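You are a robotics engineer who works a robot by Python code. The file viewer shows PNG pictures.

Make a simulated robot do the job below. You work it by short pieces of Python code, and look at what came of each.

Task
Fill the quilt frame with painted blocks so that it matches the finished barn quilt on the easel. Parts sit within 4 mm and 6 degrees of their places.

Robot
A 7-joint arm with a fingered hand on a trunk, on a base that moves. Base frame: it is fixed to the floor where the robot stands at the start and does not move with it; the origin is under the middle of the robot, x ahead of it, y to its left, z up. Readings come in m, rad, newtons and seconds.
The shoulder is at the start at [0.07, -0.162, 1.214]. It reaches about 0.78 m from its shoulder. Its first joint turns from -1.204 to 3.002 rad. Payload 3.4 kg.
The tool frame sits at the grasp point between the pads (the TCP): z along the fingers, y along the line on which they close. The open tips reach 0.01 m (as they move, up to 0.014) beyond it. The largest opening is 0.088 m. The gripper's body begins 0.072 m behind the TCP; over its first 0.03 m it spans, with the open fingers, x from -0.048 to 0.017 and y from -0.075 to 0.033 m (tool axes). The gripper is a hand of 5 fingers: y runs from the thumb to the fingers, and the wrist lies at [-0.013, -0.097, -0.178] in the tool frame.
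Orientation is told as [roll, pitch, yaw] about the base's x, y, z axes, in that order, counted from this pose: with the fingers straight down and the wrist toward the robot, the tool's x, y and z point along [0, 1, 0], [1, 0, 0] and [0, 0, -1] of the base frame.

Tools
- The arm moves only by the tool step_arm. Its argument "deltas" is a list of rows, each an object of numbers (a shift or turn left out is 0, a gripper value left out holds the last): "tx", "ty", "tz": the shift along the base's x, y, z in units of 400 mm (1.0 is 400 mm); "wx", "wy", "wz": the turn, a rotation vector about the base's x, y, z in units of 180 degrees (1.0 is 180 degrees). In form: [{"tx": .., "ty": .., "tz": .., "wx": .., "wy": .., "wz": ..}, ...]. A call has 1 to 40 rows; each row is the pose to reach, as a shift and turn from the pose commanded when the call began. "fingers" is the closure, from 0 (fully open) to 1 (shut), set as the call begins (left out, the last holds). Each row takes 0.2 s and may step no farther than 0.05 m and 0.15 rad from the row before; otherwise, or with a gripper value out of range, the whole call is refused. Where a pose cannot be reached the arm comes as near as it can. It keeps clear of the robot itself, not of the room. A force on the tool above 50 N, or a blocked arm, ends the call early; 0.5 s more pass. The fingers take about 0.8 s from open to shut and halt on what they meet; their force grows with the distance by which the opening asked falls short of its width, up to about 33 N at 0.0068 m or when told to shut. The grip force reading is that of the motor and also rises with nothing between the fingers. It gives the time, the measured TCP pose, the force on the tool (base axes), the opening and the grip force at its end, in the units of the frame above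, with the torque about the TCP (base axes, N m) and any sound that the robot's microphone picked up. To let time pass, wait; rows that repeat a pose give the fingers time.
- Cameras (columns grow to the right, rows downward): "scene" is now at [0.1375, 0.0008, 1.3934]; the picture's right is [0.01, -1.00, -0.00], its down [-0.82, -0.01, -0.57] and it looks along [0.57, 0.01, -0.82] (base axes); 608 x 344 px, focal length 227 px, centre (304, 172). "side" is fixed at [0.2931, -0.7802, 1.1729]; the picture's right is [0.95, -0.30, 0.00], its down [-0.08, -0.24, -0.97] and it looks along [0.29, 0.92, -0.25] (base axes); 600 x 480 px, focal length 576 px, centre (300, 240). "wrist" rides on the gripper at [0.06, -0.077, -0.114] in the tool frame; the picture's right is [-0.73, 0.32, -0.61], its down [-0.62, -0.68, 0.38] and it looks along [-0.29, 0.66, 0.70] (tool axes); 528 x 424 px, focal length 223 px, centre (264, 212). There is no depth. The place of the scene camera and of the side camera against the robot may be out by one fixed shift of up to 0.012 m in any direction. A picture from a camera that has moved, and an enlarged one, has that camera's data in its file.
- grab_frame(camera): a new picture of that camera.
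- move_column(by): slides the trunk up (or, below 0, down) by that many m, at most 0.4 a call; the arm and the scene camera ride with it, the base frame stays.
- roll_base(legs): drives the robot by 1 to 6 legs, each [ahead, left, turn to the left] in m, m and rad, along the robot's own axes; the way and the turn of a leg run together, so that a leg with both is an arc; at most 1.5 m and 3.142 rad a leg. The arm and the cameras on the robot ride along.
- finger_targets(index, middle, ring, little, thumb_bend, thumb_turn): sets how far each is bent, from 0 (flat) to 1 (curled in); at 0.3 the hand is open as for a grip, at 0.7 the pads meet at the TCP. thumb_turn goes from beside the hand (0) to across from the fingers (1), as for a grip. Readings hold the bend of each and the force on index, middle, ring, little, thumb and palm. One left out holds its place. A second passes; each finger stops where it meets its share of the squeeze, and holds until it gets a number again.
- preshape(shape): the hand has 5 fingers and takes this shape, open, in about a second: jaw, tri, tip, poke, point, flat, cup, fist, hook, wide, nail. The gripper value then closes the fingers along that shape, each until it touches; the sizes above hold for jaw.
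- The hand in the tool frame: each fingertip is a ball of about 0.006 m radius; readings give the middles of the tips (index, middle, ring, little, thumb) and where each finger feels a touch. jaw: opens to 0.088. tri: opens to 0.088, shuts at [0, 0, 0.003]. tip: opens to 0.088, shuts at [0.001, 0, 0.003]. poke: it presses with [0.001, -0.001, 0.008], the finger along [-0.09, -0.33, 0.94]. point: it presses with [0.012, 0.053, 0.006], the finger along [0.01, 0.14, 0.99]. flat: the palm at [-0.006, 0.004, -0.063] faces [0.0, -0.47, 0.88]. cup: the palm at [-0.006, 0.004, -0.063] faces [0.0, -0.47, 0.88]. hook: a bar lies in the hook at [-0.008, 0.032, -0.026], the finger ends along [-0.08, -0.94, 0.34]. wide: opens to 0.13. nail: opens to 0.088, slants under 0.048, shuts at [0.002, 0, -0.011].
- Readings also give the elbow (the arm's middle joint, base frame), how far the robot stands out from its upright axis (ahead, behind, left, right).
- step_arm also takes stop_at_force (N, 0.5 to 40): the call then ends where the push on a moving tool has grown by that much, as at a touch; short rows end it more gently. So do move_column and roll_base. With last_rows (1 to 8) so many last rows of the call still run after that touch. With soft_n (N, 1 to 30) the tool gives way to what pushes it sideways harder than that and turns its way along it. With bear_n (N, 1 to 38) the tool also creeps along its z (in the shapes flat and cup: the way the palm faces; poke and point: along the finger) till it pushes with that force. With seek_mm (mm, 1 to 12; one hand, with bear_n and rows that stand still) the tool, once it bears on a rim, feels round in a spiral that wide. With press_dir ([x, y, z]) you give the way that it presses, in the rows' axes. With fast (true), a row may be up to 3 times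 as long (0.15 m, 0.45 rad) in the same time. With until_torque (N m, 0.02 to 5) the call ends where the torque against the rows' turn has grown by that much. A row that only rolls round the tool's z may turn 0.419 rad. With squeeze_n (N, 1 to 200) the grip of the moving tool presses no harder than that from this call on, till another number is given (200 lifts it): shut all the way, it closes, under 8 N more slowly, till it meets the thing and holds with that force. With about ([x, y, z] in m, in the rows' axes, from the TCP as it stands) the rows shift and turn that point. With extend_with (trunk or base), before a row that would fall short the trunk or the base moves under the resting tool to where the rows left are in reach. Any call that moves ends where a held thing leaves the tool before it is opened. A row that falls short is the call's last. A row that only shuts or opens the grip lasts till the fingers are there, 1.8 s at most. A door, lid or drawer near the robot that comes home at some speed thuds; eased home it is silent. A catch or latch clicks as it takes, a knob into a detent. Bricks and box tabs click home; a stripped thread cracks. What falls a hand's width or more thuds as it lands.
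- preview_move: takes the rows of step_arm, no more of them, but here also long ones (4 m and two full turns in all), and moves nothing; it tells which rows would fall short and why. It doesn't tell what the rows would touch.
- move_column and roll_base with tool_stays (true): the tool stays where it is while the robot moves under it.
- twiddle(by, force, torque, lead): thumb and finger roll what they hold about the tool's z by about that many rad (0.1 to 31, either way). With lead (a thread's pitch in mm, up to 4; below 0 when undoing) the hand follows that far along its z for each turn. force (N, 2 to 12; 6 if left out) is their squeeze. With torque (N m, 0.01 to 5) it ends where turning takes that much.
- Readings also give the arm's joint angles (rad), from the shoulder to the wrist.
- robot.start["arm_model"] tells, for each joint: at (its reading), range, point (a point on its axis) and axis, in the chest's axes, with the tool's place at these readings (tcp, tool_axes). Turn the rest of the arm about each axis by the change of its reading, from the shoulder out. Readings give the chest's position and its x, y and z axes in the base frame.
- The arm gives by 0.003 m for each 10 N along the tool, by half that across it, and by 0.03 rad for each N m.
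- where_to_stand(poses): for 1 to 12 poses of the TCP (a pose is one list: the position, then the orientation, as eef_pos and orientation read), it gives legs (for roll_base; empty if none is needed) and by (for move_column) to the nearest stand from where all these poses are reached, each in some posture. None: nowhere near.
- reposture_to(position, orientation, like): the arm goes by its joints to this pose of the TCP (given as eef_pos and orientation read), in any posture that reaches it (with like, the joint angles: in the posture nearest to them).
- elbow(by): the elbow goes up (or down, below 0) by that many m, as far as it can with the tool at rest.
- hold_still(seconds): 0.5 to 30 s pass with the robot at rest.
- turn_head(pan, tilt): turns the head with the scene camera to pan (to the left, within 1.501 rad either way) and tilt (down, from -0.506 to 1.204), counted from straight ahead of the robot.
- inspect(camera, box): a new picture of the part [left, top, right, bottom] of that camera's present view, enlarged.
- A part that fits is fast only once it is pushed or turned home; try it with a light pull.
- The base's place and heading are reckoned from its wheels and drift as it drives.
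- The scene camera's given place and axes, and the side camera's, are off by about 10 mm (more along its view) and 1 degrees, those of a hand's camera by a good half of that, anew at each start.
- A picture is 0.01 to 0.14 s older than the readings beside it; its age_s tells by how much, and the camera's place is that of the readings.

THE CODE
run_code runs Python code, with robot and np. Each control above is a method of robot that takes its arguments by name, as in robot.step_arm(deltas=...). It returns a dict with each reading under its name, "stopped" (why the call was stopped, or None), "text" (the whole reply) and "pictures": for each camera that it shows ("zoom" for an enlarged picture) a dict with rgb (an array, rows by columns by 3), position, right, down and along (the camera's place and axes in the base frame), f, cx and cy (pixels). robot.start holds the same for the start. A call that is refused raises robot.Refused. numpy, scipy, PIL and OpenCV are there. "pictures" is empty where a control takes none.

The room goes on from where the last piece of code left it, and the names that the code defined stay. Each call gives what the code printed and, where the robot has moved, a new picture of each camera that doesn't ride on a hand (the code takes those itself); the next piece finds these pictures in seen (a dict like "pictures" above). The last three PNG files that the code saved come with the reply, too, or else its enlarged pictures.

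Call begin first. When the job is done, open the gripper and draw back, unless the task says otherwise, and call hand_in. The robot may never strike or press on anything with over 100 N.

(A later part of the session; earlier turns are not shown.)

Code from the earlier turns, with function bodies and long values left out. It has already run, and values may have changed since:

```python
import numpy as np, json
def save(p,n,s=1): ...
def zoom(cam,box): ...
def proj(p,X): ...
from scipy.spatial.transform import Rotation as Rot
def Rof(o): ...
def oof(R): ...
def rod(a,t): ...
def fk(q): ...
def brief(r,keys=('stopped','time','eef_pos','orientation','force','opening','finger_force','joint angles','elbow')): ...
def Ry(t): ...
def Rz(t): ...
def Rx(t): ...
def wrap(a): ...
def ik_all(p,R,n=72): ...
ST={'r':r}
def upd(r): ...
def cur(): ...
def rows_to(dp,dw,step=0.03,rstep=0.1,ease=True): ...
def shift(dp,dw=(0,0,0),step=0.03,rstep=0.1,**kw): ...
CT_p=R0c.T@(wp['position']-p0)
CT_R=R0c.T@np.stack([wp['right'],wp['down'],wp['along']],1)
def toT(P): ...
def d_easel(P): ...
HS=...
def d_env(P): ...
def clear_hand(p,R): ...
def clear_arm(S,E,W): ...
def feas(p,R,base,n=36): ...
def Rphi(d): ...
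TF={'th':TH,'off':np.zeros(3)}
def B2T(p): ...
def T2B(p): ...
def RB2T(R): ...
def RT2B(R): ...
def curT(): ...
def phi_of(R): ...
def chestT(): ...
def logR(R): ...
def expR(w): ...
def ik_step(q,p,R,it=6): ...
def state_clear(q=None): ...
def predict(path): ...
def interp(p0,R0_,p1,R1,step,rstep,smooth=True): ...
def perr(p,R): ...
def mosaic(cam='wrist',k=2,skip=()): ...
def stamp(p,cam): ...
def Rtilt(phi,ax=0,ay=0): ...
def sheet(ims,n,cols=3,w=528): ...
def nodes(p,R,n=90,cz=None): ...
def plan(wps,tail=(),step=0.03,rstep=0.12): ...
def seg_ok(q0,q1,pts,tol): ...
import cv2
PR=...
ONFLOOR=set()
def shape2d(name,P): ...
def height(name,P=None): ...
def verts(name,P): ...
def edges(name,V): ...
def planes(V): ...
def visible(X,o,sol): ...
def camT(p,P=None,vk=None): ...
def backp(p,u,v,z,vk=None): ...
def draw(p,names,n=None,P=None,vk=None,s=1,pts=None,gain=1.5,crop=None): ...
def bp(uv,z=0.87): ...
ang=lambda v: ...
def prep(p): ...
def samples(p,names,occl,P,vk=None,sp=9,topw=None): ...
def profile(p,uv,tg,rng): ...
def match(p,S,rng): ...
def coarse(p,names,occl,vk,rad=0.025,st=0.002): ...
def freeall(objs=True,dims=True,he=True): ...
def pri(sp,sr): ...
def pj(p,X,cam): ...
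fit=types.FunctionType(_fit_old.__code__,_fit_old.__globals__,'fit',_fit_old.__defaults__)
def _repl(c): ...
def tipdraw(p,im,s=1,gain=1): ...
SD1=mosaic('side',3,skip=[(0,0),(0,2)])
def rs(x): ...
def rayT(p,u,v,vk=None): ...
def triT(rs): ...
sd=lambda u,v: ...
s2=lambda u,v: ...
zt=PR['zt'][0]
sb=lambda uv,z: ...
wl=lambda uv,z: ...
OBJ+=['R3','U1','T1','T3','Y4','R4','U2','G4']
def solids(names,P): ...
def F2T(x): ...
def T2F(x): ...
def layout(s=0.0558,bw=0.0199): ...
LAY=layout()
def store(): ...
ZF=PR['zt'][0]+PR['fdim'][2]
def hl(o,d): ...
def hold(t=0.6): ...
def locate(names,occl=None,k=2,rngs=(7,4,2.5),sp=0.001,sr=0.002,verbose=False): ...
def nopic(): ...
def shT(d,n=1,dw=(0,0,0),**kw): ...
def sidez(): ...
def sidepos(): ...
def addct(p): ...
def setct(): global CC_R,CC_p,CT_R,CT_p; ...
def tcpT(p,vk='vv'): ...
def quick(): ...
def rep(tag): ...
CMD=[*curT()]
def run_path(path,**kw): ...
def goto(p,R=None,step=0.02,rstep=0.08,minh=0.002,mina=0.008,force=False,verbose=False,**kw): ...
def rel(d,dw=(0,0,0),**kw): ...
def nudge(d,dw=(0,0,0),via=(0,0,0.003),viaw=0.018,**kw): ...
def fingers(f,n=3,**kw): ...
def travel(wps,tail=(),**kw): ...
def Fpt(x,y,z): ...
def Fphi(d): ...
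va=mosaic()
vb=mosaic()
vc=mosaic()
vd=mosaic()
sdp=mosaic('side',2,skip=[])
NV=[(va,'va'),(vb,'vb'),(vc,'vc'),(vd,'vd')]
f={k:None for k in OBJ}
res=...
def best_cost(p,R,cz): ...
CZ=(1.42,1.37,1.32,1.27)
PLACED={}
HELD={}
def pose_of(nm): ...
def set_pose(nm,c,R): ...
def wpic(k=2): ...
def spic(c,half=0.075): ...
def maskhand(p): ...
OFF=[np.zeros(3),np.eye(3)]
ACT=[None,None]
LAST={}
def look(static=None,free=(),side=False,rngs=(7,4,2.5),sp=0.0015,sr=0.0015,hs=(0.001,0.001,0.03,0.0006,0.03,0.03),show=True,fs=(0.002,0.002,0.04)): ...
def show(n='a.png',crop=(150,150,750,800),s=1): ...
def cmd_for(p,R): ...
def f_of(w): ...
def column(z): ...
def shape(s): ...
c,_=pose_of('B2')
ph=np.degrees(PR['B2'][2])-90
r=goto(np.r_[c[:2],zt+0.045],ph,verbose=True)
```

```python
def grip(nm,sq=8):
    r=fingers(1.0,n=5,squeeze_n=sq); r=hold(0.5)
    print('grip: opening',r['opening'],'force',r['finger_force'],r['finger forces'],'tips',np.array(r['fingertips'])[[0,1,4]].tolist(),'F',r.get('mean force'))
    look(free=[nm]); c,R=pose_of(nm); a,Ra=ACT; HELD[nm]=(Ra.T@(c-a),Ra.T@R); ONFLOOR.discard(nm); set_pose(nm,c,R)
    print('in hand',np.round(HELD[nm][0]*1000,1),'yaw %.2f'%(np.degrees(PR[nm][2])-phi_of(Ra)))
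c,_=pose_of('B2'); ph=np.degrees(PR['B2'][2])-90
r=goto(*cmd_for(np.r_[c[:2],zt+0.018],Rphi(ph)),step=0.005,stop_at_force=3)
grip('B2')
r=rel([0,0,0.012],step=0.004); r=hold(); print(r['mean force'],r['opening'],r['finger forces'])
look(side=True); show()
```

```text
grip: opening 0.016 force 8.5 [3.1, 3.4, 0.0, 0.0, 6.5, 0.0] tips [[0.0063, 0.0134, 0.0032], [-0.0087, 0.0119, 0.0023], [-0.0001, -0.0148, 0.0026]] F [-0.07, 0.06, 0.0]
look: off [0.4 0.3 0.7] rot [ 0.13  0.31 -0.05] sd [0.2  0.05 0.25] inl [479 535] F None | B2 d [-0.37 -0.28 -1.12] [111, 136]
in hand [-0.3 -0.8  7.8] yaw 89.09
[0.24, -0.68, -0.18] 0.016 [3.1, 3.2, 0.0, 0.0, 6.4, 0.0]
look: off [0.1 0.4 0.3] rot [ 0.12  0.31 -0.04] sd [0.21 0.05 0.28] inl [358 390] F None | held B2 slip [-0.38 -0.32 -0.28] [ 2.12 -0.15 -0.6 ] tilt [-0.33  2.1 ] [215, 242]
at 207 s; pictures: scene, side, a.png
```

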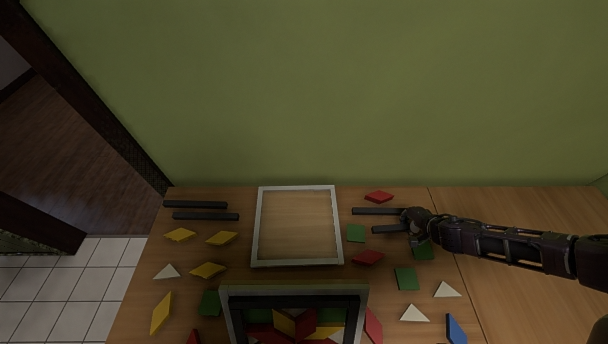

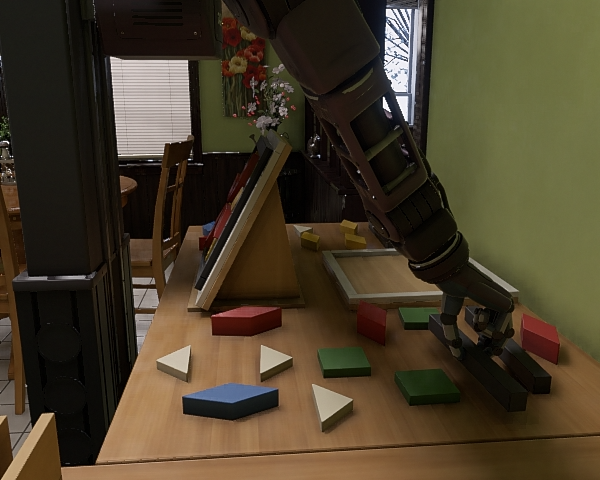

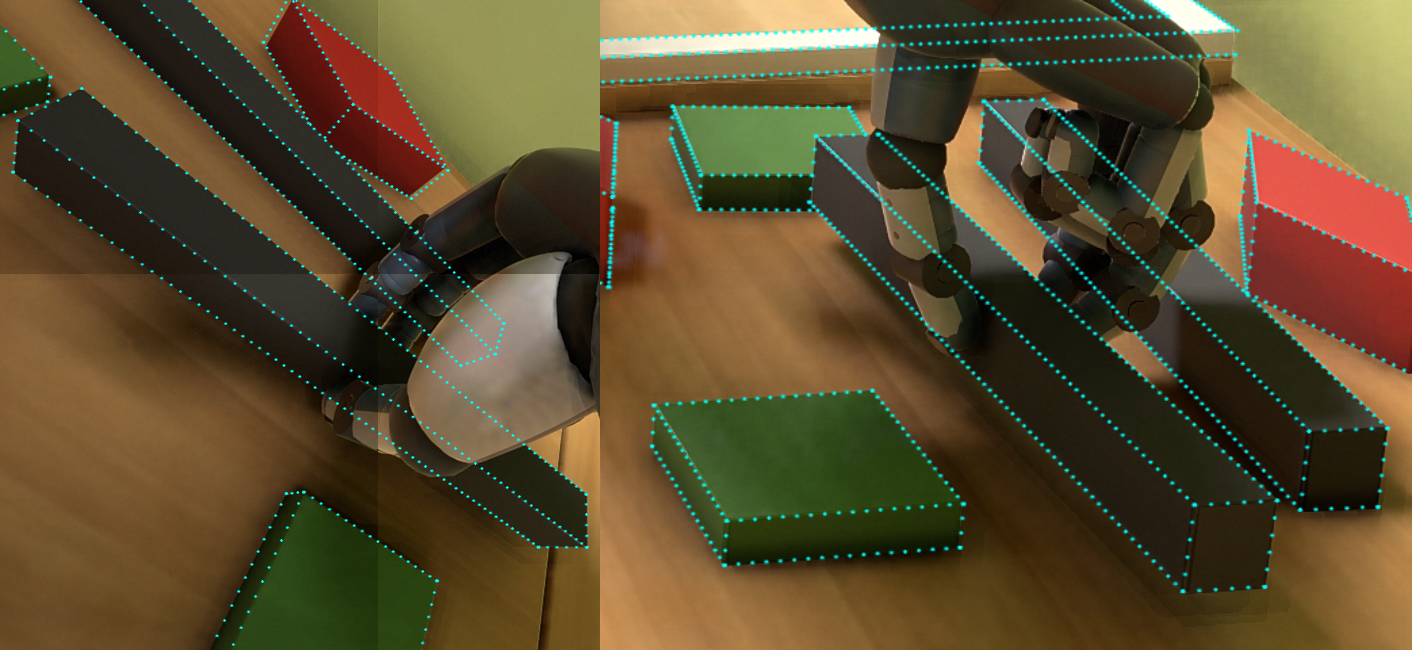

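```python
def clear_hand(p,R):
    d=(d_env(p+HS[:,:3]@R.T)-HS[:,3]).min()
    for nm,(c,Rh) in HELD.items():
        s=shape2d(nm,PR); X=(np.c_[s,np.zeros(len(s))]@Rh.T+c)@R.T+p; d=min(d,d_env(X).min()-0.004)
    return d
def tcp_for(nm,xyth,zb,level=1.0):
    "TCP pose that puts held block nm at table pose xyth with its bottom at height zb"
    c,Rh=HELD[nm]; Rw=Rz(xyth[2]); R=Rw@Rh.T
    if level<1:
        Rl=Rphi(phi_of(R)); R=expR(level*logR(R@Rl.T))@Rl
    return np.r_[xyth[:2],zb+height(nm)/2]-R@c,R
def target(nm,slotpose,phi):
    "table pose of the slot, with the block's symmetric turn chosen so that the hand's yaw is near phi"
    t=F2T(slotpose); n={'G':4,'T':1}.get(nm[0],2); best=None
    for k in range(n):
        x=t+[0,0,2*np.pi*k/n]; e=abs(wrap(np.radians(phi_of(tcp_for(nm,x,ZF)[1])-phi)))
        if best is None or e<best[0]: best=(e,x)
    assert best[0]<0.5,best
    return best[1]
def slot(k,grow=0.0,extra=(0,0)):
    "slot pose in frame axes; extra = (outward, sideways) in the side's own axes"
    x=LAY[k].copy(); x[:2]=x[:2]*(1+grow)+Rz(int(k[1])*np.pi/2)[:2,:2]@np.array(extra,float); return x
def INF(): return ['F']+[k for k in PLACED if k not in HELD]
r=rel([0,0,0.10])
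tg=target('B2',slot('B2',0,(0.0005,0)),180); p,R=tcp_for('B2',tg,ZF+0.025); print(p,phi_of(R))
r=travel([([0.68,0.05,1.0],60),([0.66,0.18,1.0],130),(np.r_[p[:2],0.985],R)],tail=[(p-[0,0,0.025],R)])
r=goto(p,R,verbose=True)
look(side=True); show(crop=(0,0,760,848),s=0.8); print(T2F(PR['B2'][:3])*[1000,1000,57.3],PR['B2'][3]-ZF)
```

```text
[0.5951 0.1931 0.9131] -178.16537016229864
3 legs; at [0.5957 0.1932 0.9847] phi -178.0 err [-0.6 -0.1  0.3] q [1.4, 0.152, -2.14, 1.497, 2.135, -1.213, -2.082] clr [0.047 0.119] chz 1.3783
at [0.5946 0.1927 0.9131] phi -178.2 q [1.222, 0.08, -2.173, 1.248, 2.091, -1.199, -2.208] clr [0.041 0.119] chz 1.3784
look: off [ 0.7  0.1 -0.2] rot [ 0.13  0.18 -0.06] sd [0.12 0.11 0.15] inl [208 266] F [66, 75] | held B2 slip [-0.21 -0.49  0.06] [ 0.31  0.43 -0.58] tilt [-0.27 -0.14] [190, 206]
[-104.5222   -9.6531  -89.4717] 0.024748535980010478
at 216 s; pictures: scene, side, a.png
```

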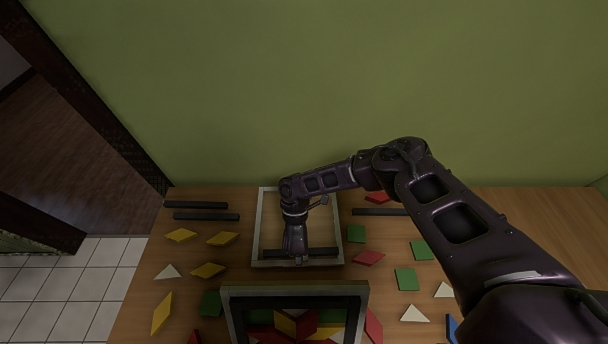

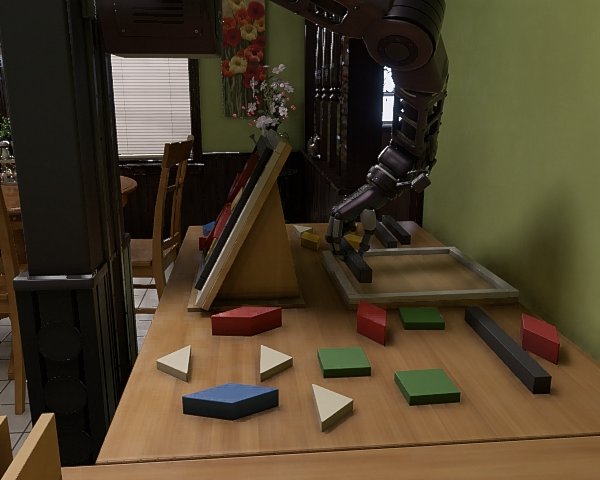

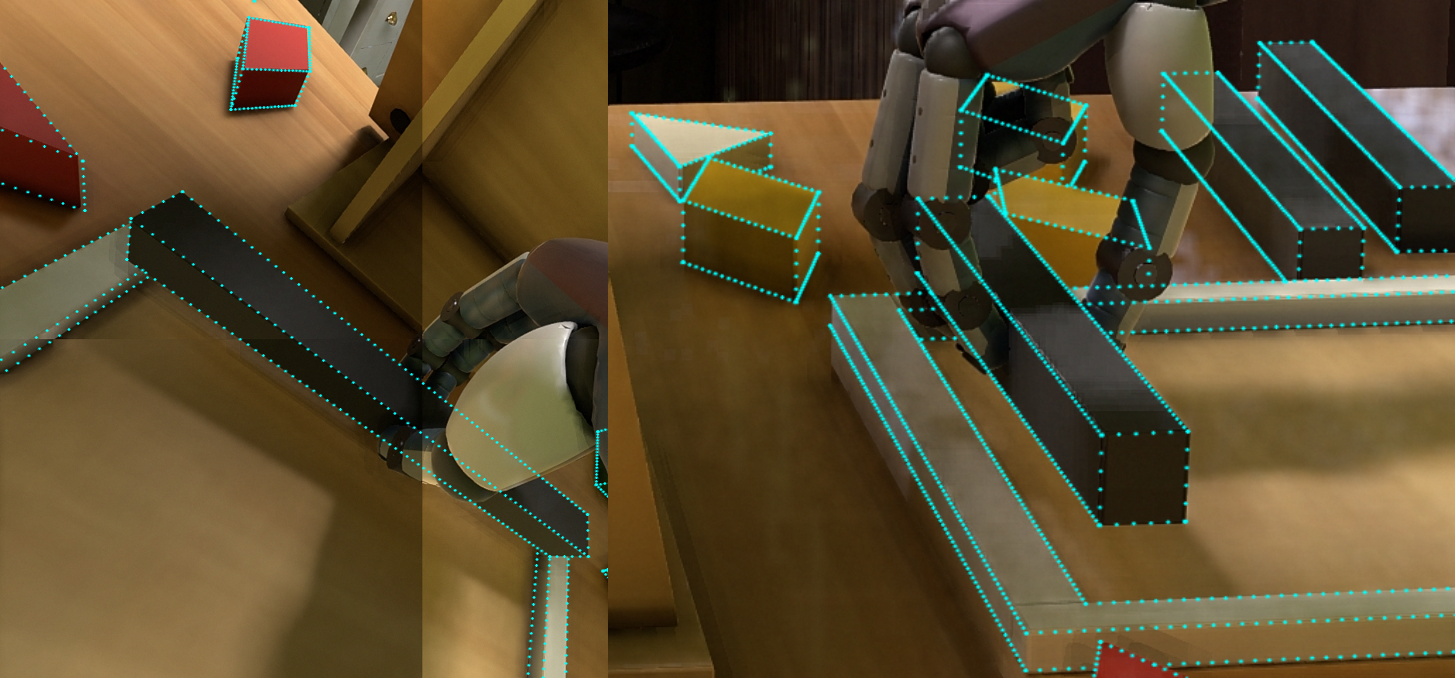

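```python
def herr(nm,tg,zb):
    x=PR[nm]; return np.r_[(x[:2]-tg[:2])*1000,(x[3]-zb)*1000,np.degrees(wrap(x[2]-tg[2])),np.degrees(x[4:])]
def carry_to(nm,tg,zb,force=3,level=1.0,via=None):
    p,R=cmd_for(*tcp_for(nm,tg,zb,level)); d=p-CMD[0]; dw=logR(R@CMD[1].T)
    if np.linalg.norm(d)<0.003 or via is not None:
        return nudge(d,dw if np.linalg.norm(dw)>0.002 else (0,0,0),via=(0,0,0.0025) if via is None else via,viaw=VIAW[0],stop_at_force=force)
    return goto(p,R,step=0.003,rstep=0.02,stop_at_force=force)
VIAW=[0.0]
def settle(nm,tg,zb,tol=(0.5,0.8,0.3),n=3,side=True,**kw):
    for i in range(n):
        r=carry_to(nm,tg,zb,**kw); look(side=side,show=False); e=herr(nm,tg,zb)
        print(f'  {nm} z{(zb-ZF)*1000:.1f} err',np.round(e,2),'F',r['force'],'fit',LAST['r2']['st'].get(nm),LAST['res']['st'].get('F'),'sd',np.round(LAST['res']['sd']['vv'][:3]*1000,2))
        if r['stopped']: return False
        if np.hypot(*e[:2])<tol[0] and abs(e[2])<tol[1] and abs(e[3])<tol[2]: break
    return True
def release(nm,slotname,w,up=0.04):
    r=fingers(f_of(w),n=4); print('open',r['opening'],r['finger forces'],r['force'])
    x=PR[nm]; HELD.pop(nm); PR[nm]=x[:3].copy(); ONFLOOR.add(nm); PLACED[nm]=slotname
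    r=rel([0,0,0.012],step=0.003,stop_at_force=3); r=rel([0,0,up-0.012],step=0.01)
    look(free=[nm]); status([nm])
def dev(nm):
    k=PLACED[nm]; d=T2F(PR[nm])-LAY[k]; n={'G':4,'T':1}.get(nm[0],2)
    return np.r_[Rz(-int(k[1])*np.pi/2)[:2,:2]@d[:2]*1000,np.degrees(wrap(d[2]*n)/n)]
def status(names=None):
    for nm in names or PLACED: d=dev(nm); print(f'{nm}->{PLACED[nm]}: out {d[0]:+.2f} side {d[1]:+.2f} yaw {d[2]:+.2f}  |{np.hypot(*d[:2]):.1f}|')
tg=target('B2',slot('B2',0,(-0.0005,-0.0003)),180)
ok=settle('B2',tg,ZF+0.012,tol=(0.7,1,0.3))
if ok: ok=settle('B2',tg,ZF+0.002,n=1)
tg=target('B2',slot('B2',0,(0.0008,-0.0002)),180)
if ok: ok=settle('B2',tg,ZF+0.0015,n=2,via=(0.001,0,0.002))
show(crop=(0,0,760,848),s=0.8)
```

```text
B2 z12.0 err [ 0.34 -0.7   0.1   0.03 -0.23 -0.44] F [0.6, 0.2, 0.1] fit [184, 207] [62, 76] sd [0.13 0.12 0.15]
  B2 z12.0 err [-0.46  0.49  0.58  0.01  0.33 -0.01] F [-0.1, 0.0, -0.7] fit [184, 207] [58, 71] sd [0.13 0.12 0.16]
STOPPED: stopped in row 4: the force on the tool changed by as much as was asked; the commanded pose now lies on the row's line, as far along as the tool got
  B2 z2.0 err [ 0.22 -0.54  0.96 -0.58 -1.57  1.27] F [0.0, -0.7, 0.6] fit [166, 183] [88, 105] sd [0.13 0.13 0.16]
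at 220 s; pictures: scene, side, a.png
```

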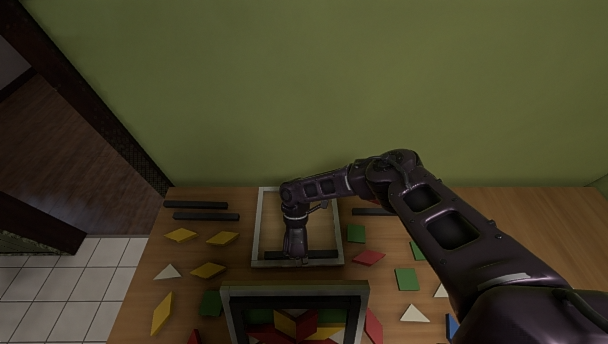

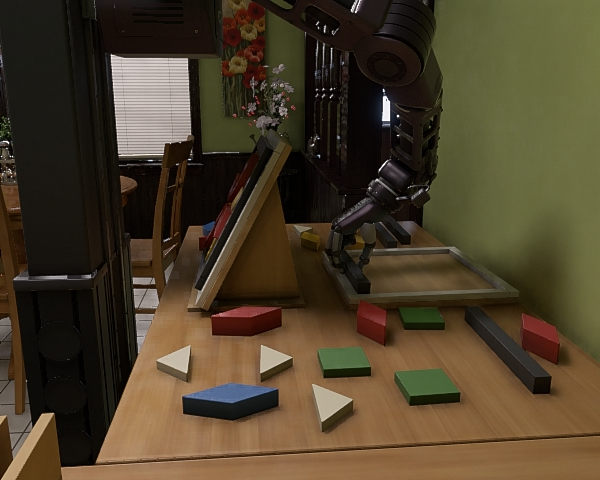

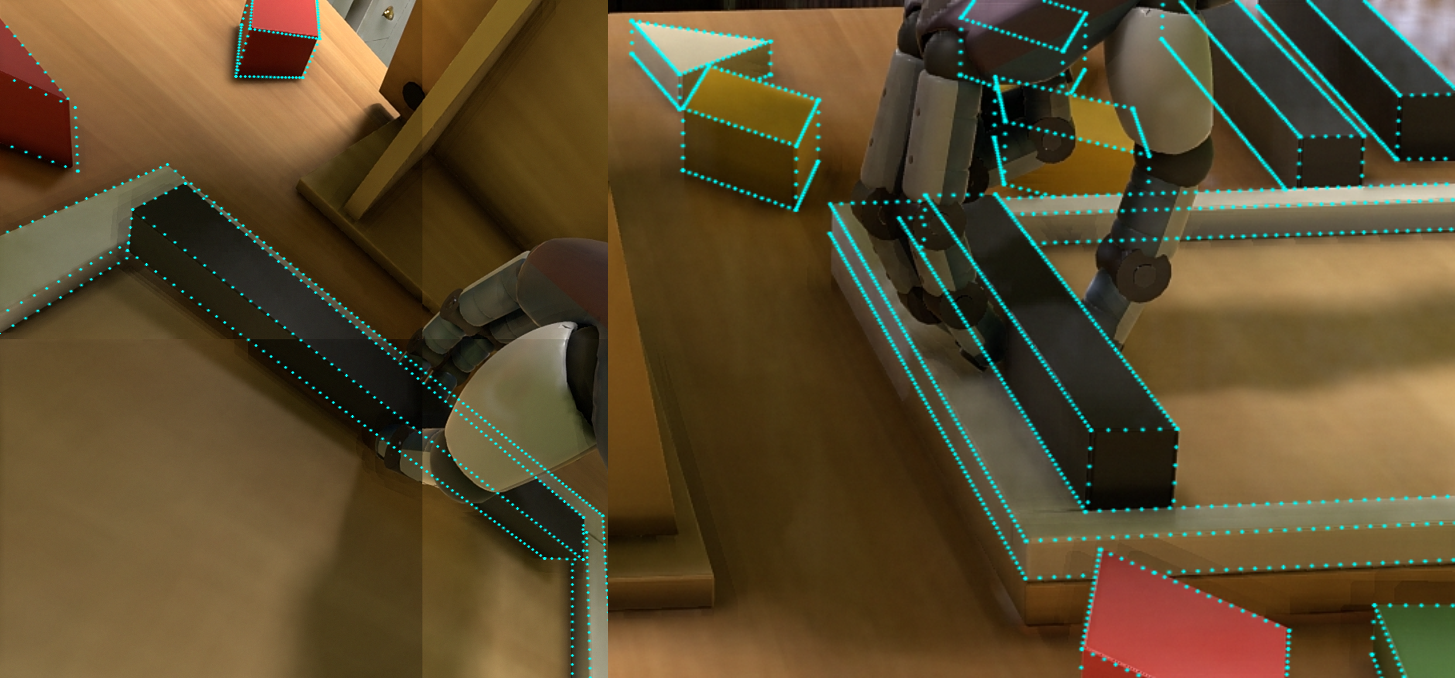

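```python
r=hold(); print(r['mean force'],r['finger forces'],r['opening'])
r=rel([0,0,0.0012]); look(side=True); print(herr('B2',tg,ZF))
release('B2','B2',0.028); show(crop=(0,0,760,848),s=0.8)
```

```text
[0.08, -0.1, 0.88] [2.6, 5.4, 0.0, 0.0, 6.8, 0.0] 0.016
look: off [ 0.9 -1.8 -0.6] rot [-0.05 -0.11 -0.06] sd [0.13 0.13 0.16] inl [187 245] F [91, 105] | held B2 slip [-0.22  0.16  0.44] [-1.98 -0.06 -0.08] tilt [-1.59  3.12] [172, 184]
[ 1.6041 -0.4675  3.0565 -0.4684 -1.5888  3.1153]
open 0.0267 [0.0, 0.0, 0.0, 0.0, 0.1, 0.0] [-0.7, 0.8, -0.5]
look: off [ 0.5 -2.5  0.1] rot [-0.09 -0.11 -0.04] sd [0.1  0.1  0.16] inl [389 489] F [117, 120] | B2 d [0.75 0.46 0.86] [109, 147]
B2->B2: out -1.55 side -0.13 yaw +0.39  |1.6|
at 226 s; pictures: scene, side, a.png
```

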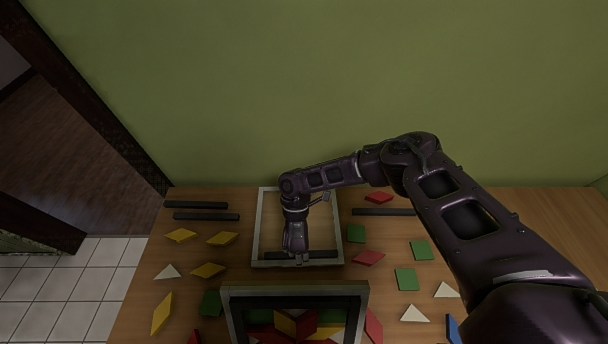

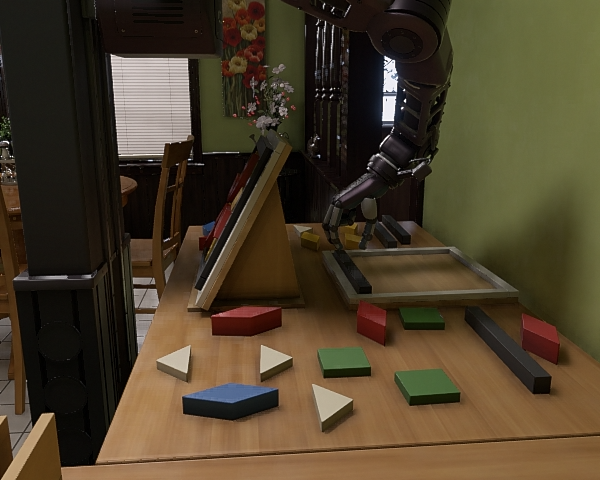

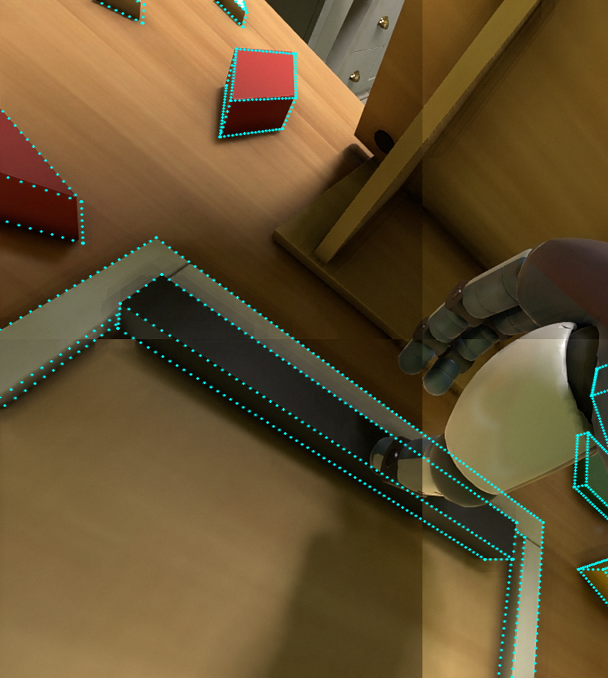

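```python
def run_path(path,**kw):
    p0,R0_=CMD; Rb=Rz(TF['th'])
    rows=[dict(zip(('tx','ty','tz','wx','wy','wz'),map(float,np.r_[Rb@(p-p0)/0.4,Rb@logR(R@R0_.T)/np.pi]))) for p,R in path]
    r=upd(robot.step_arm(deltas=rows,**kw)); CMD[:]=[np.array(path[-1][0],float),path[-1][1]]
    if r['stopped']:
        print('STOPPED:',r['stopped'][:110]); CMD[:]=curT()
        import re; m=re.search(r'row (\d+)',r['stopped'])
        if m and "row's line" in r['stopped']:
            i=int(m.group(1))-1; A_,RA=(p0,R0_) if i==0 else path[i-1]; B_,RB=path[i]; d=B_-A_
            t=float(np.clip((curT()[0]-A_)@d/(d@d+1e-12),-1,1)); CMD[:]=[A_+t*d,expR(max(t,0)*logR(RB@RA.T))@RA]
    elif np.linalg.norm(curT()[0]-CMD[0])>0.006: print('OFF TARGET',curT()[0]-CMD[0],r['text'][:200])
    if 'sound' in r['text']: print('SOUND',[l for l in r['text'].split('\n') if 'sound' in l])
    return r
r=goto(np.r_[CMD[0][:2]+[0.02,0],0.98])
r=travel([([0.66,0.2,0.98],100)])
r=upd(robot.preshape(shape='poke')); print(r['fingertips'],r['bend'])
a=spic(CMD[0]+[0,0,0.02],0.06); w=wpic()
r=travel([([0.70,0.2,0.98],10)]); print(r['fingertips'])
b=spic(CMD[0]+[0,0,0.02],0.06)
sheet([np.clip(x['rgb']*1.5,0,255).astype(np.uint8) for x in (a,b,w)],'a.png',3,560)
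```

```text
1 legs; at [0.6608 0.2004 0.9794] phi 100.0 err [-0.8 -0.4  0.6] q [1.335, 0.494, -2.047, 1.691, 1.782, -0.487, -0.815] clr [0.094 0.126] chz 1.3804
[[0.001, 0.0051, 0.0035], [-0.0077, -0.0025, -0.0368], [-0.0209, -0.0063, -0.0401], [-0.0321, -0.0066, -0.0468], [0.0092, 0.0007, -0.0321]] [0.68, 0.9, 0.91, 0.92, 1.0, 0.94]
3 legs; at [0.7009 0.1992 0.9795] phi 10.2 err [-0.9  0.8  0.5] q [1.41, 0.286, -2.234, 1.923, 0.4, -1.157, 2.002] clr [0.082 0.079] chz 1.3774
[[0.0018, 0.0015, 0.0027], [-0.0085, -0.0029, -0.0398], [-0.0208, -0.0061, -0.0462], [-0.0321, -0.0069, -0.0518], [0.005, -0.0022, -0.034]]
at 235 s; pictures: scene, side, a.png
```

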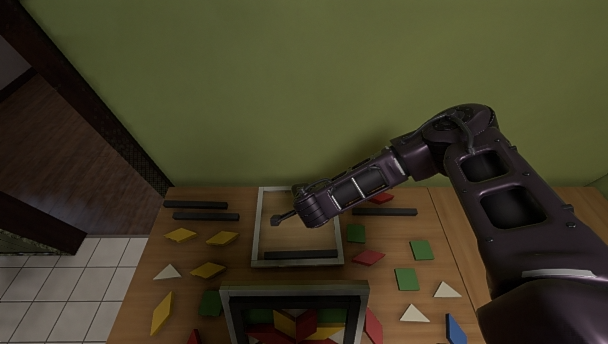

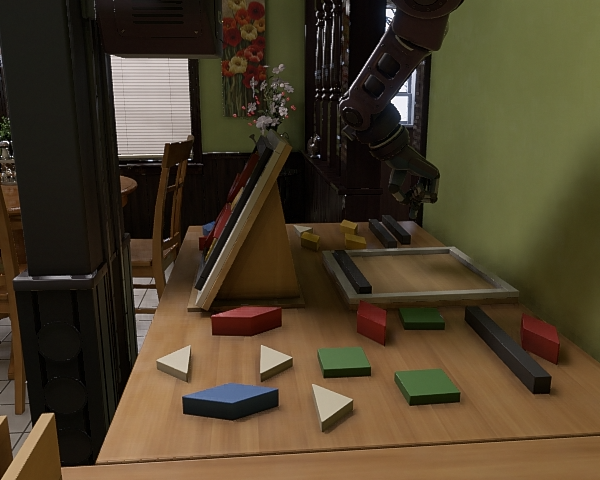

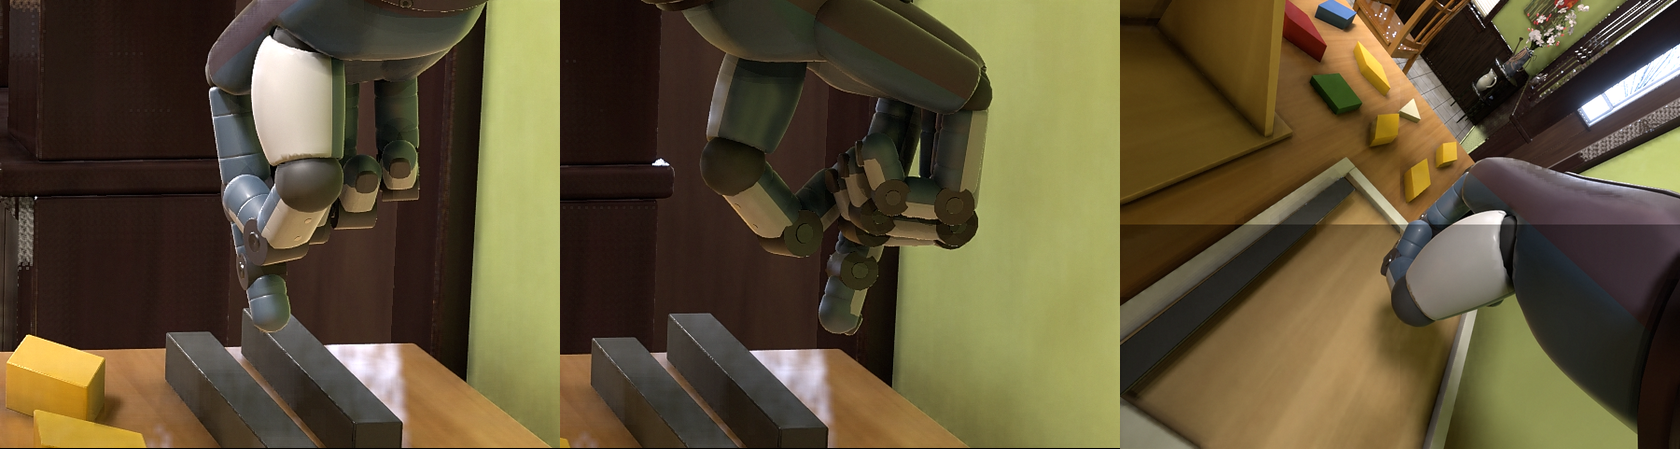

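```python
TB=np.array([0.001,0.001,0.003]); RB=0.0063
def poke_R(phi,lx=0,ly=0): return Fphi(phi)@Rx(np.radians(lx))@Ry(np.radians(ly))
def ball_pose(xy,z,R): return Fpt(xy[0],xy[1],z)-R@TB
def over(p,R,z=0.975,tail=True):
    "go to pose p,R from above"
    if CMD[0][2]<z-0.004: goto(np.r_[CMD[0][:2],z])
    travel([(np.r_[p[:2],z],R)],tail=[(p,R)] if tail else (),verbose=False); return goto(p,R)
def poke(xy,dirn,dist,R,zb=0.0085,gap=0.004,fmax=1.0,extra=0.003,hover=0.036,stop=True,relook=True):
    "xy: point of first contact (frame axes); pushes along dirn by dist, then on till the finger feels fmax"
    d=np.array(dirn,float); d/=np.linalg.norm(d); s=np.array(xy)-d*(RB+gap); dT=Rz(PR['F'][2])@np.r_[d,0]
    ph=ball_pose(s,hover,R)
    if np.linalg.norm(logR(R@CMD[1].T))>0.3 or np.linalg.norm(ph-CMD[0])>0.15: over(ph,R)
    else: goto(ph-OFF[0],R)
    if relook: look(show=False)
    p,Rc=cmd_for(ball_pose(s,zb,R),R)
    r=goto(p,Rc,step=0.005,stop_at_force=2.5)
    if r['stopped'] or r['finger forces'][0]>0.5: print('touch on the way down',r['finger forces']); rel([0,0,0.03]); return False
    go=gap+dist-(0.0008 if stop else 0); r=goto(p+dT*go,step=0.002,stop_at_force=3); log=[r['finger forces'][0]]
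    while stop and not r['stopped'] and log[-1]<fmax and go<gap+dist+extra:
        go+=0.0011; r=goto(p+dT*go,stop_at_force=3); log.append(r['finger forces'][0])
    print('poke: went %.1f of %.1f mm'%((go-gap)*1000,dist*1000),log)
    rel(-dT*0.004,step=0.004); rel([0,0,hover-zb],step=0.012); return True
R=poke_R(90,0,20); print(R@np.array([0.2,0.4,-0.9]))
R=poke_R(90,0,20) if (R@np.array([0,0,-1.]))[0]>0 else poke_R(90,0,-20); print(R[:,2])
x=T2F(PR['B2']); ok=poke([x[0]+0.00935,x[1]],[-1,0],x[0]+0.10635,R)
look(free=['B2'],side=False); status(); show(crop=(0,0,760,848),s=0.8)
```

```text
[0.1091 0.4031 0.9141]
[-0.3419 -0.0092 -0.9397]
poke: went 4.1 of 2.7 mm [0.1, 0.9, 1.9]
look: off [ 1.3 -0.9  0.3] rot [0.01 0.02 0.04] sd [0.08 0.45 0.39] inl [392 564] F [108, 169] | B2 d [ 0.47 -0.67  1.13] [41, 111]
B2->B2: out -2.01 side +0.55 yaw +1.52  |2.1|
at 245 s; pictures: scene, side, a.png
```

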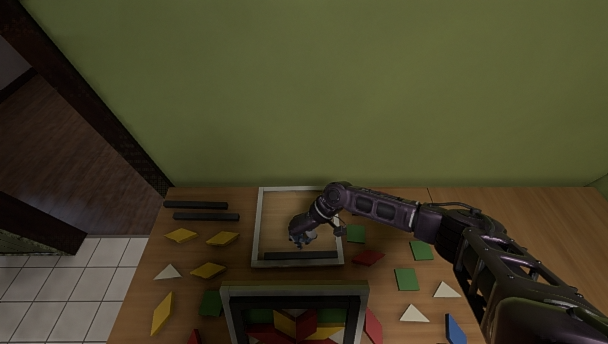

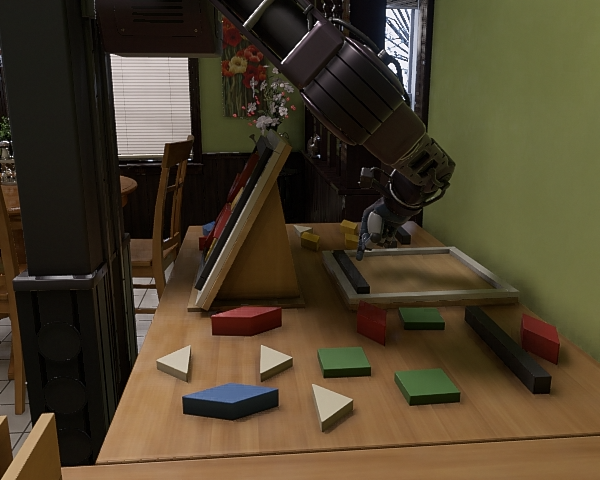

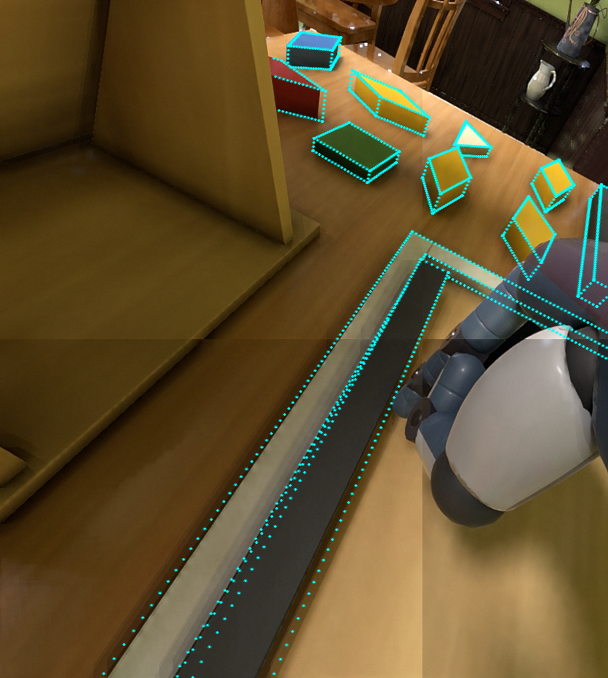

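```python
CLS={'G':(-0.42,0.55),'T':(0.06,0.25),'Y':(0.3,1.3),'R':(1.0,0.12),'B':(0.02,0.08),'U':(-0.4,-0.4)}
def classmap(p,k):
    key='cm'+k
    if key not in p:
        L=p['L']; a=L[...,1]/1.5; b=L[...,2]/0.8
        if k=='R': m=np.clip((a-0.45)/0.2,0,1)
        elif k=='G': m=np.clip((-a-0.05)/0.15,0,1)
        elif k=='Y': m=np.clip((b-0.68)/0.2,0,1)
        elif k=='U': m=np.clip(-b/0.15,0,1)
        elif k=='B': m=np.clip((0.2-np.abs(a))/0.08,0,1)*np.clip((0.3-b)/0.1,0,1)*np.clip((4.35-L[...,0])/0.3,0,1)
        else: m=np.clip((0.22-np.abs(a))/0.08,0,1)*np.clip((L[...,0]-3.8)/0.3,0,1)
        p[key]=m.astype(np.float32)
    return p[key]
def refind(nm,views,rad=0.005,rot=3.0,st=0.0005):
    x0=PR[nm].copy(); half=np.abs(shape2d(nm,PR)).max(); rs=np.radians(rot); na=int(np.clip(2*rs*half/st/1.5,3,25))//2*2+1
    g=np.arange(-rad,rad+1e-9,st); DX,DY=[a.ravel() for a in np.meshgrid(g,g)]; angs=np.linspace(-rs,rs,na); tot=np.zeros((na,len(DX)))
    for p,vk in views:
        S=samples(p,[nm],OBJ,PR,vk,10)
        if not S: continue
        s=S[0]; V=verts(nm,PR); n=len(V)//2; X=V[s['A']]*(1-s['T'])+V[s['B']]*s['T']; top=(s['A']<n)&(s['B']<n); nr=np.c_[-s['tg'][:,1],s['tg'][:,0]]
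        e=V[s['B']]-V[s['A']]; inn=np.cross([0,0,1.],e); inn/=np.linalg.norm(inn,axis=1)[:,None]+1e-12
        if 'gx' not in p:
            Ls=cv2.GaussianBlur(p['L'],(0,0),1.0); k_=(1-p['mask'])[...,None]; p['gx']=cv2.Sobel(Ls,-1,1,0)*k_/8; p['gy']=cv2.Sobel(Ls,-1,0,1)*k_/8
        cm=classmap(p,nm[0]); cam=camT(p,PR,vk); c=V.mean(0); H,Wd=cm.shape
        def at(Xr):
            Y=Xr[None]+np.c_[DX,DY,0*DX][:,None]; uv=pj(p,Y.reshape(-1,3),cam)[0].reshape(len(DX),-1,2)
            return np.clip(uv[...,1].astype(int),0,H-1),np.clip(uv[...,0].astype(int),0,Wd-1)
        for i,a in enumerate(angs):
            Ra=Rz(a); v,u=at((X-c)@Ra.T+c); G=np.linalg.norm(p['gx'][v,u]*nr[:,:1]+p['gy'][v,u]*nr[:,1:],axis=2); tot[i]+=(np.minimum(G,0.1)/0.1*np.where(top,1,0.6)).sum(1)
            if top.any():
                v,u=at((X[top]+inn[top]*0.0011-c)@Ra.T+c); tot[i]+=cm[v,u].sum(1)
    i,j=np.unravel_index(tot.argmax(),tot.shape)
    if tot.max()>0: PR[nm][:3]+=[DX[j],DY[j],angs[i]]
    return PR[nm][:3]-x0[:3]
def look(static=None,free=(),side=False,rngs=(7,4,2.5),sp=0.0015,sr=0.0015,hs=(0.001,0.001,0.03,0.0006,0.03,0.03),show=True,fs=(0.002,0.002,0.04),search=(0.004,3),pic=None):
    p=pic or wpic(); PR['vv']=np.zeros(6)
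    static=[k for k in (static or OBJ) if k not in HELD and k not in free]
    for nm,(c,R) in HELD.items():
        a,Ra=tcpT(p); set_pose(nm,a+Ra@c,Ra@R)
    old={k:PR[k].copy() for k in free}; pv={'vv':(0,[sp]*3+[sr]*3)}
    res=fit([(p,'vv')],static,{'vv':None},occl=OBJ,rngs=(10,)+tuple(rngs),prior=pv,verbose=False)
    a,Ra=tcpT(p); ACT[:]=[a,Ra]; OFF[:]=[a-CMD[0],Ra@CMD[1].T]; V=[(p,'vv')]; s=None
    if side:
        s=spic(pose_of((list(HELD)+list(free))[0])[0],0.1); PR['vsd']=np.zeros(6)
        for nm,(c,R) in HELD.items(): set_pose(nm,a+Ra@c,Ra@R)
        fit([(s,'vsd')],static,{'vsd':[0,2]},occl=OBJ,rngs=(4,2.5),prior={'vsd':(0,0.0004)},verbose=False); V.append((s,'vsd'))
    if free:
        if search:
            for k in free: refind(k,V,*search)
        res=fit(V,static+list(free),{'vv':None,**{k:None for k in free}},occl=OBJ,rngs=(4,2.5,2),prior={**pv,**{k:(PR[k].copy(),fs) for k in free}},verbose=False)
        a,Ra=tcpT(p); ACT[:]=[a,Ra]; OFF[:]=[a-CMD[0],Ra@CMD[1].T]
    LAST.update(p=p,res=res,s=s,V=V)
    tot=np.sum([v for v in res['st'].values()],0)
    msg=f"look: off {np.round(OFF[0]*1000,1)} rot {np.round(np.degrees(logR(OFF[1])),2)} sd {np.round(res['sd']['vv'][:3]*1000,2)} inl {tot} F {res['st'].get('F')}"
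    for k in free: msg+=f" | {k} d {np.round((PR[k]-old[k])*[1000,1000,57.3],2)} {res['st'].get(k)}"
    for nm,(c,R) in list(HELD.items()):
        set_pose(nm,a+Ra@c,Ra@R)
        r2=fit(V,[nm],{nm:None},occl=OBJ,rngs=rngs,prior={nm:(PR[nm].copy(),hs)},verbose=False); LAST['r2']=r2
        c2,R2=pose_of(nm); HELD[nm]=(Ra.T@(c2-a),Ra.T@R2)
        msg+=f" | held {nm} slip {np.round((HELD[nm][0]-c)*1000,2)} {np.round(np.degrees(logR(HELD[nm][1]@R.T)),2)} tilt {np.round(np.degrees(PR[nm][4:]),2)} {r2['st'].get(nm)}"
    bad=tot[0]<0.72*tot[1] or np.linalg.norm(PR['vv'][:3])>0.004
    if show or bad: print(('POOR FIT ' if bad else '')+msg)
    LAST['bad']=bad
    return p
PR['B2']=F2T(slot('B2',0,(0.0011,0)))
look(free=['B2'],side=True); status(); show(crop=(0,0,760,848),s=0.8)
```

```text
look: off [ 0.2 -1.1  0.4] rot [ 0.   -0.03 -0.1 ] sd [0.08 0.39 0.33] inl [881 978] F [261, 295] | B2 d [ 0.03 -0.8  -0.05] [179, 185]
B2->B2: out +1.09 side +0.80 yaw -0.05  |1.4|
at 245 s; pictures: a.png
```

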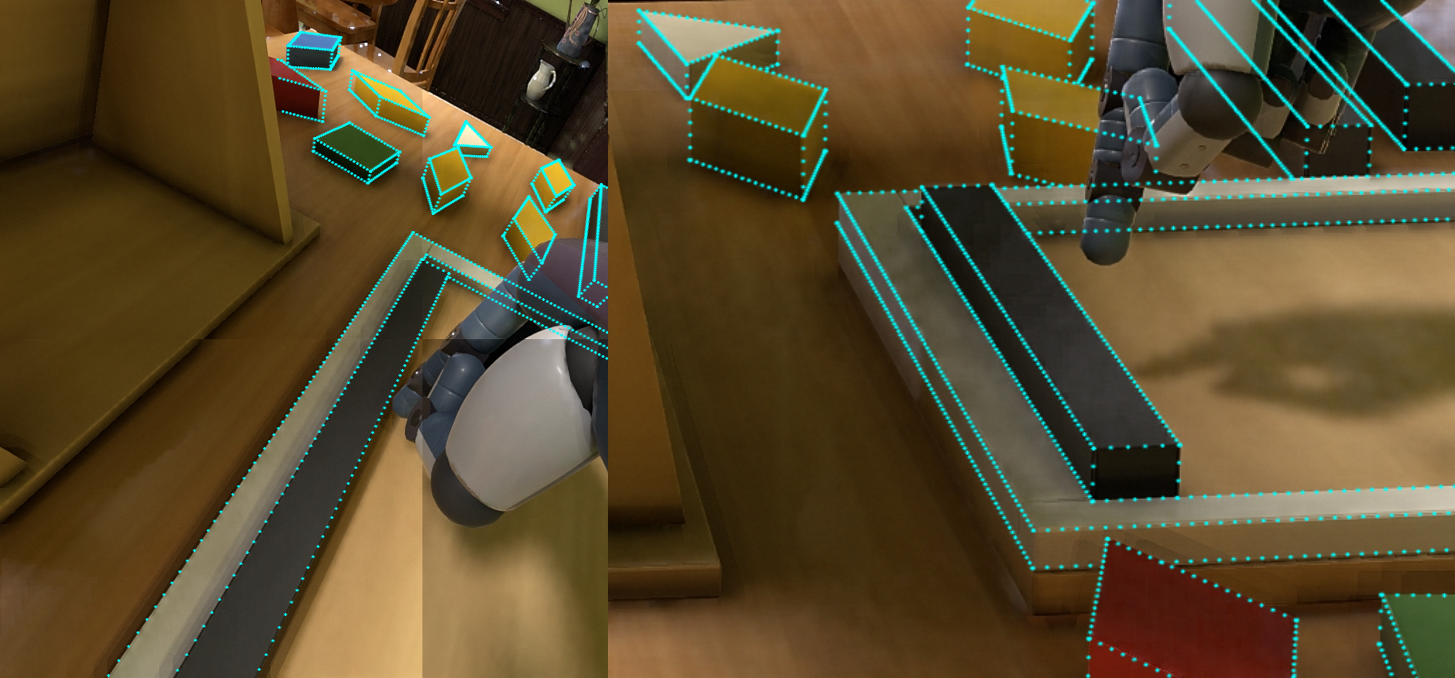

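```python
def gpose(nm,phi,zc,dx=0,dy=0):
    "grip pose: hand yaw phi, ball centres zc over the block's bottom"
    c,_=pose_of(nm); R=Rphi(phi); return np.r_[c[:2],c[2]-height(nm)/2+zc+0.003]+R@[dx,dy,0],R
def approach(nm,dphi,zc,sh,wopen,dx=0,dy=0,hover=0.028,via=()):
    "dphi: hand yaw minus block yaw (deg)"
    if CMD[0][2]<0.97 and (ST['r']['shape']!=sh or np.linalg.norm(CMD[0][:2]-PR[nm][:2])>0.06): goto(np.r_[CMD[0][:2],0.985])
    shape(sh); fingers(f_of(wopen))
    p,R=gpose(nm,np.degrees(PR[nm][2])+dphi,zc,dx,dy)
    if CMD[0][2]>0.96: travel(list(via)+[(np.r_[p[:2],0.975],R)],tail=[(p,R)],verbose=False)
    goto(p+[0,0,hover],R); look(free=[nm])
    t=np.array(ST['r']['fingertips']); print('open',ST['r']['opening'],t[[0,1,4]].tolist(),'q',ST['r']['joint angles'],'clr',np.round(state_clear(),3))
def take(nm,dphi,zc,dx=0,dy=0,sq=8,lift=0.012,side=True):
    assert not LAST['bad']
    p,R=cmd_for(*gpose(nm,np.degrees(PR[nm][2])+dphi,zc,dx,dy))
    goto(p+[0,0,0.016],R,step=0.01,stop_at_force=3); r=goto(p,R,step=0.004,stop_at_force=2.5)
    if r['stopped'] or max(r['finger forces'])>0.6: print('touched on the way down',r['finger forces']); raise RuntimeError('touch')
    grip(nm,sq)
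    r=rel([0,0,lift],step=0.004); look(side=side); print('lifted: opening',r['opening'],r['finger forces'])
approach('B1',-90,0.0155,'tri',0.026,dx=-0.032,via=[([0.68,0.05,1.0],45)])
take('B1',-90,0.0155,dx=-0.032,lift=0.004); show()
```

```text
look: off [-0.7  1.5 -0.1] rot [ 0.13 -0.16  0.14] sd [0.36 0.19 0.33] inl [253 260] F [30, 30] | B1 d [ 0.01  0.19 -0.05] [140, 140]
open 0.0264 [[0.0084, 0.0172, 0.003], [-0.0069, 0.0185, 0.0033], [-0.0006, -0.0192, 0.0018]] q [0.386, 0.962, -0.942, 1.56, 0.438, -0.648, 0.862] clr [0.075 0.175]
grip: opening 0.0154 force 8.4 [4.2, 3.2, 0.0, 0.0, 7.3, 0.0] tips [[0.0067, 0.0121, 0.0028], [-0.0078, 0.0129, 0.0031], [0.0007, -0.0151, 0.0022]] F [0.35, -0.14, 0.15]
look: off [-0.3  0.7 -0.3] rot [ 0.17 -0.19  0.24] sd [0.43 0.26 0.43] inl [225 236] F None | B1 d [-0.52 -0.25  0.4 ] [139, 139]
in hand [32.5 -0.9  8.3] yaw 90.30
look: off [ 0.4  0.4 -0.1] rot [ 0.11 -0.17  0.21] sd [0.55 0.28 0.54] inl [84 95] F None | held B1 slip [-0.09 -0.02  1.02] [ 1.15 -1.75  0.32] tilt [-1.79  1.19] [227, 242]
lifted: opening 0.0154 [4.0, 3.2, 0.1, 0.1, 7.3, 0.0]
at 259 s; pictures: scene, side, a.png
```

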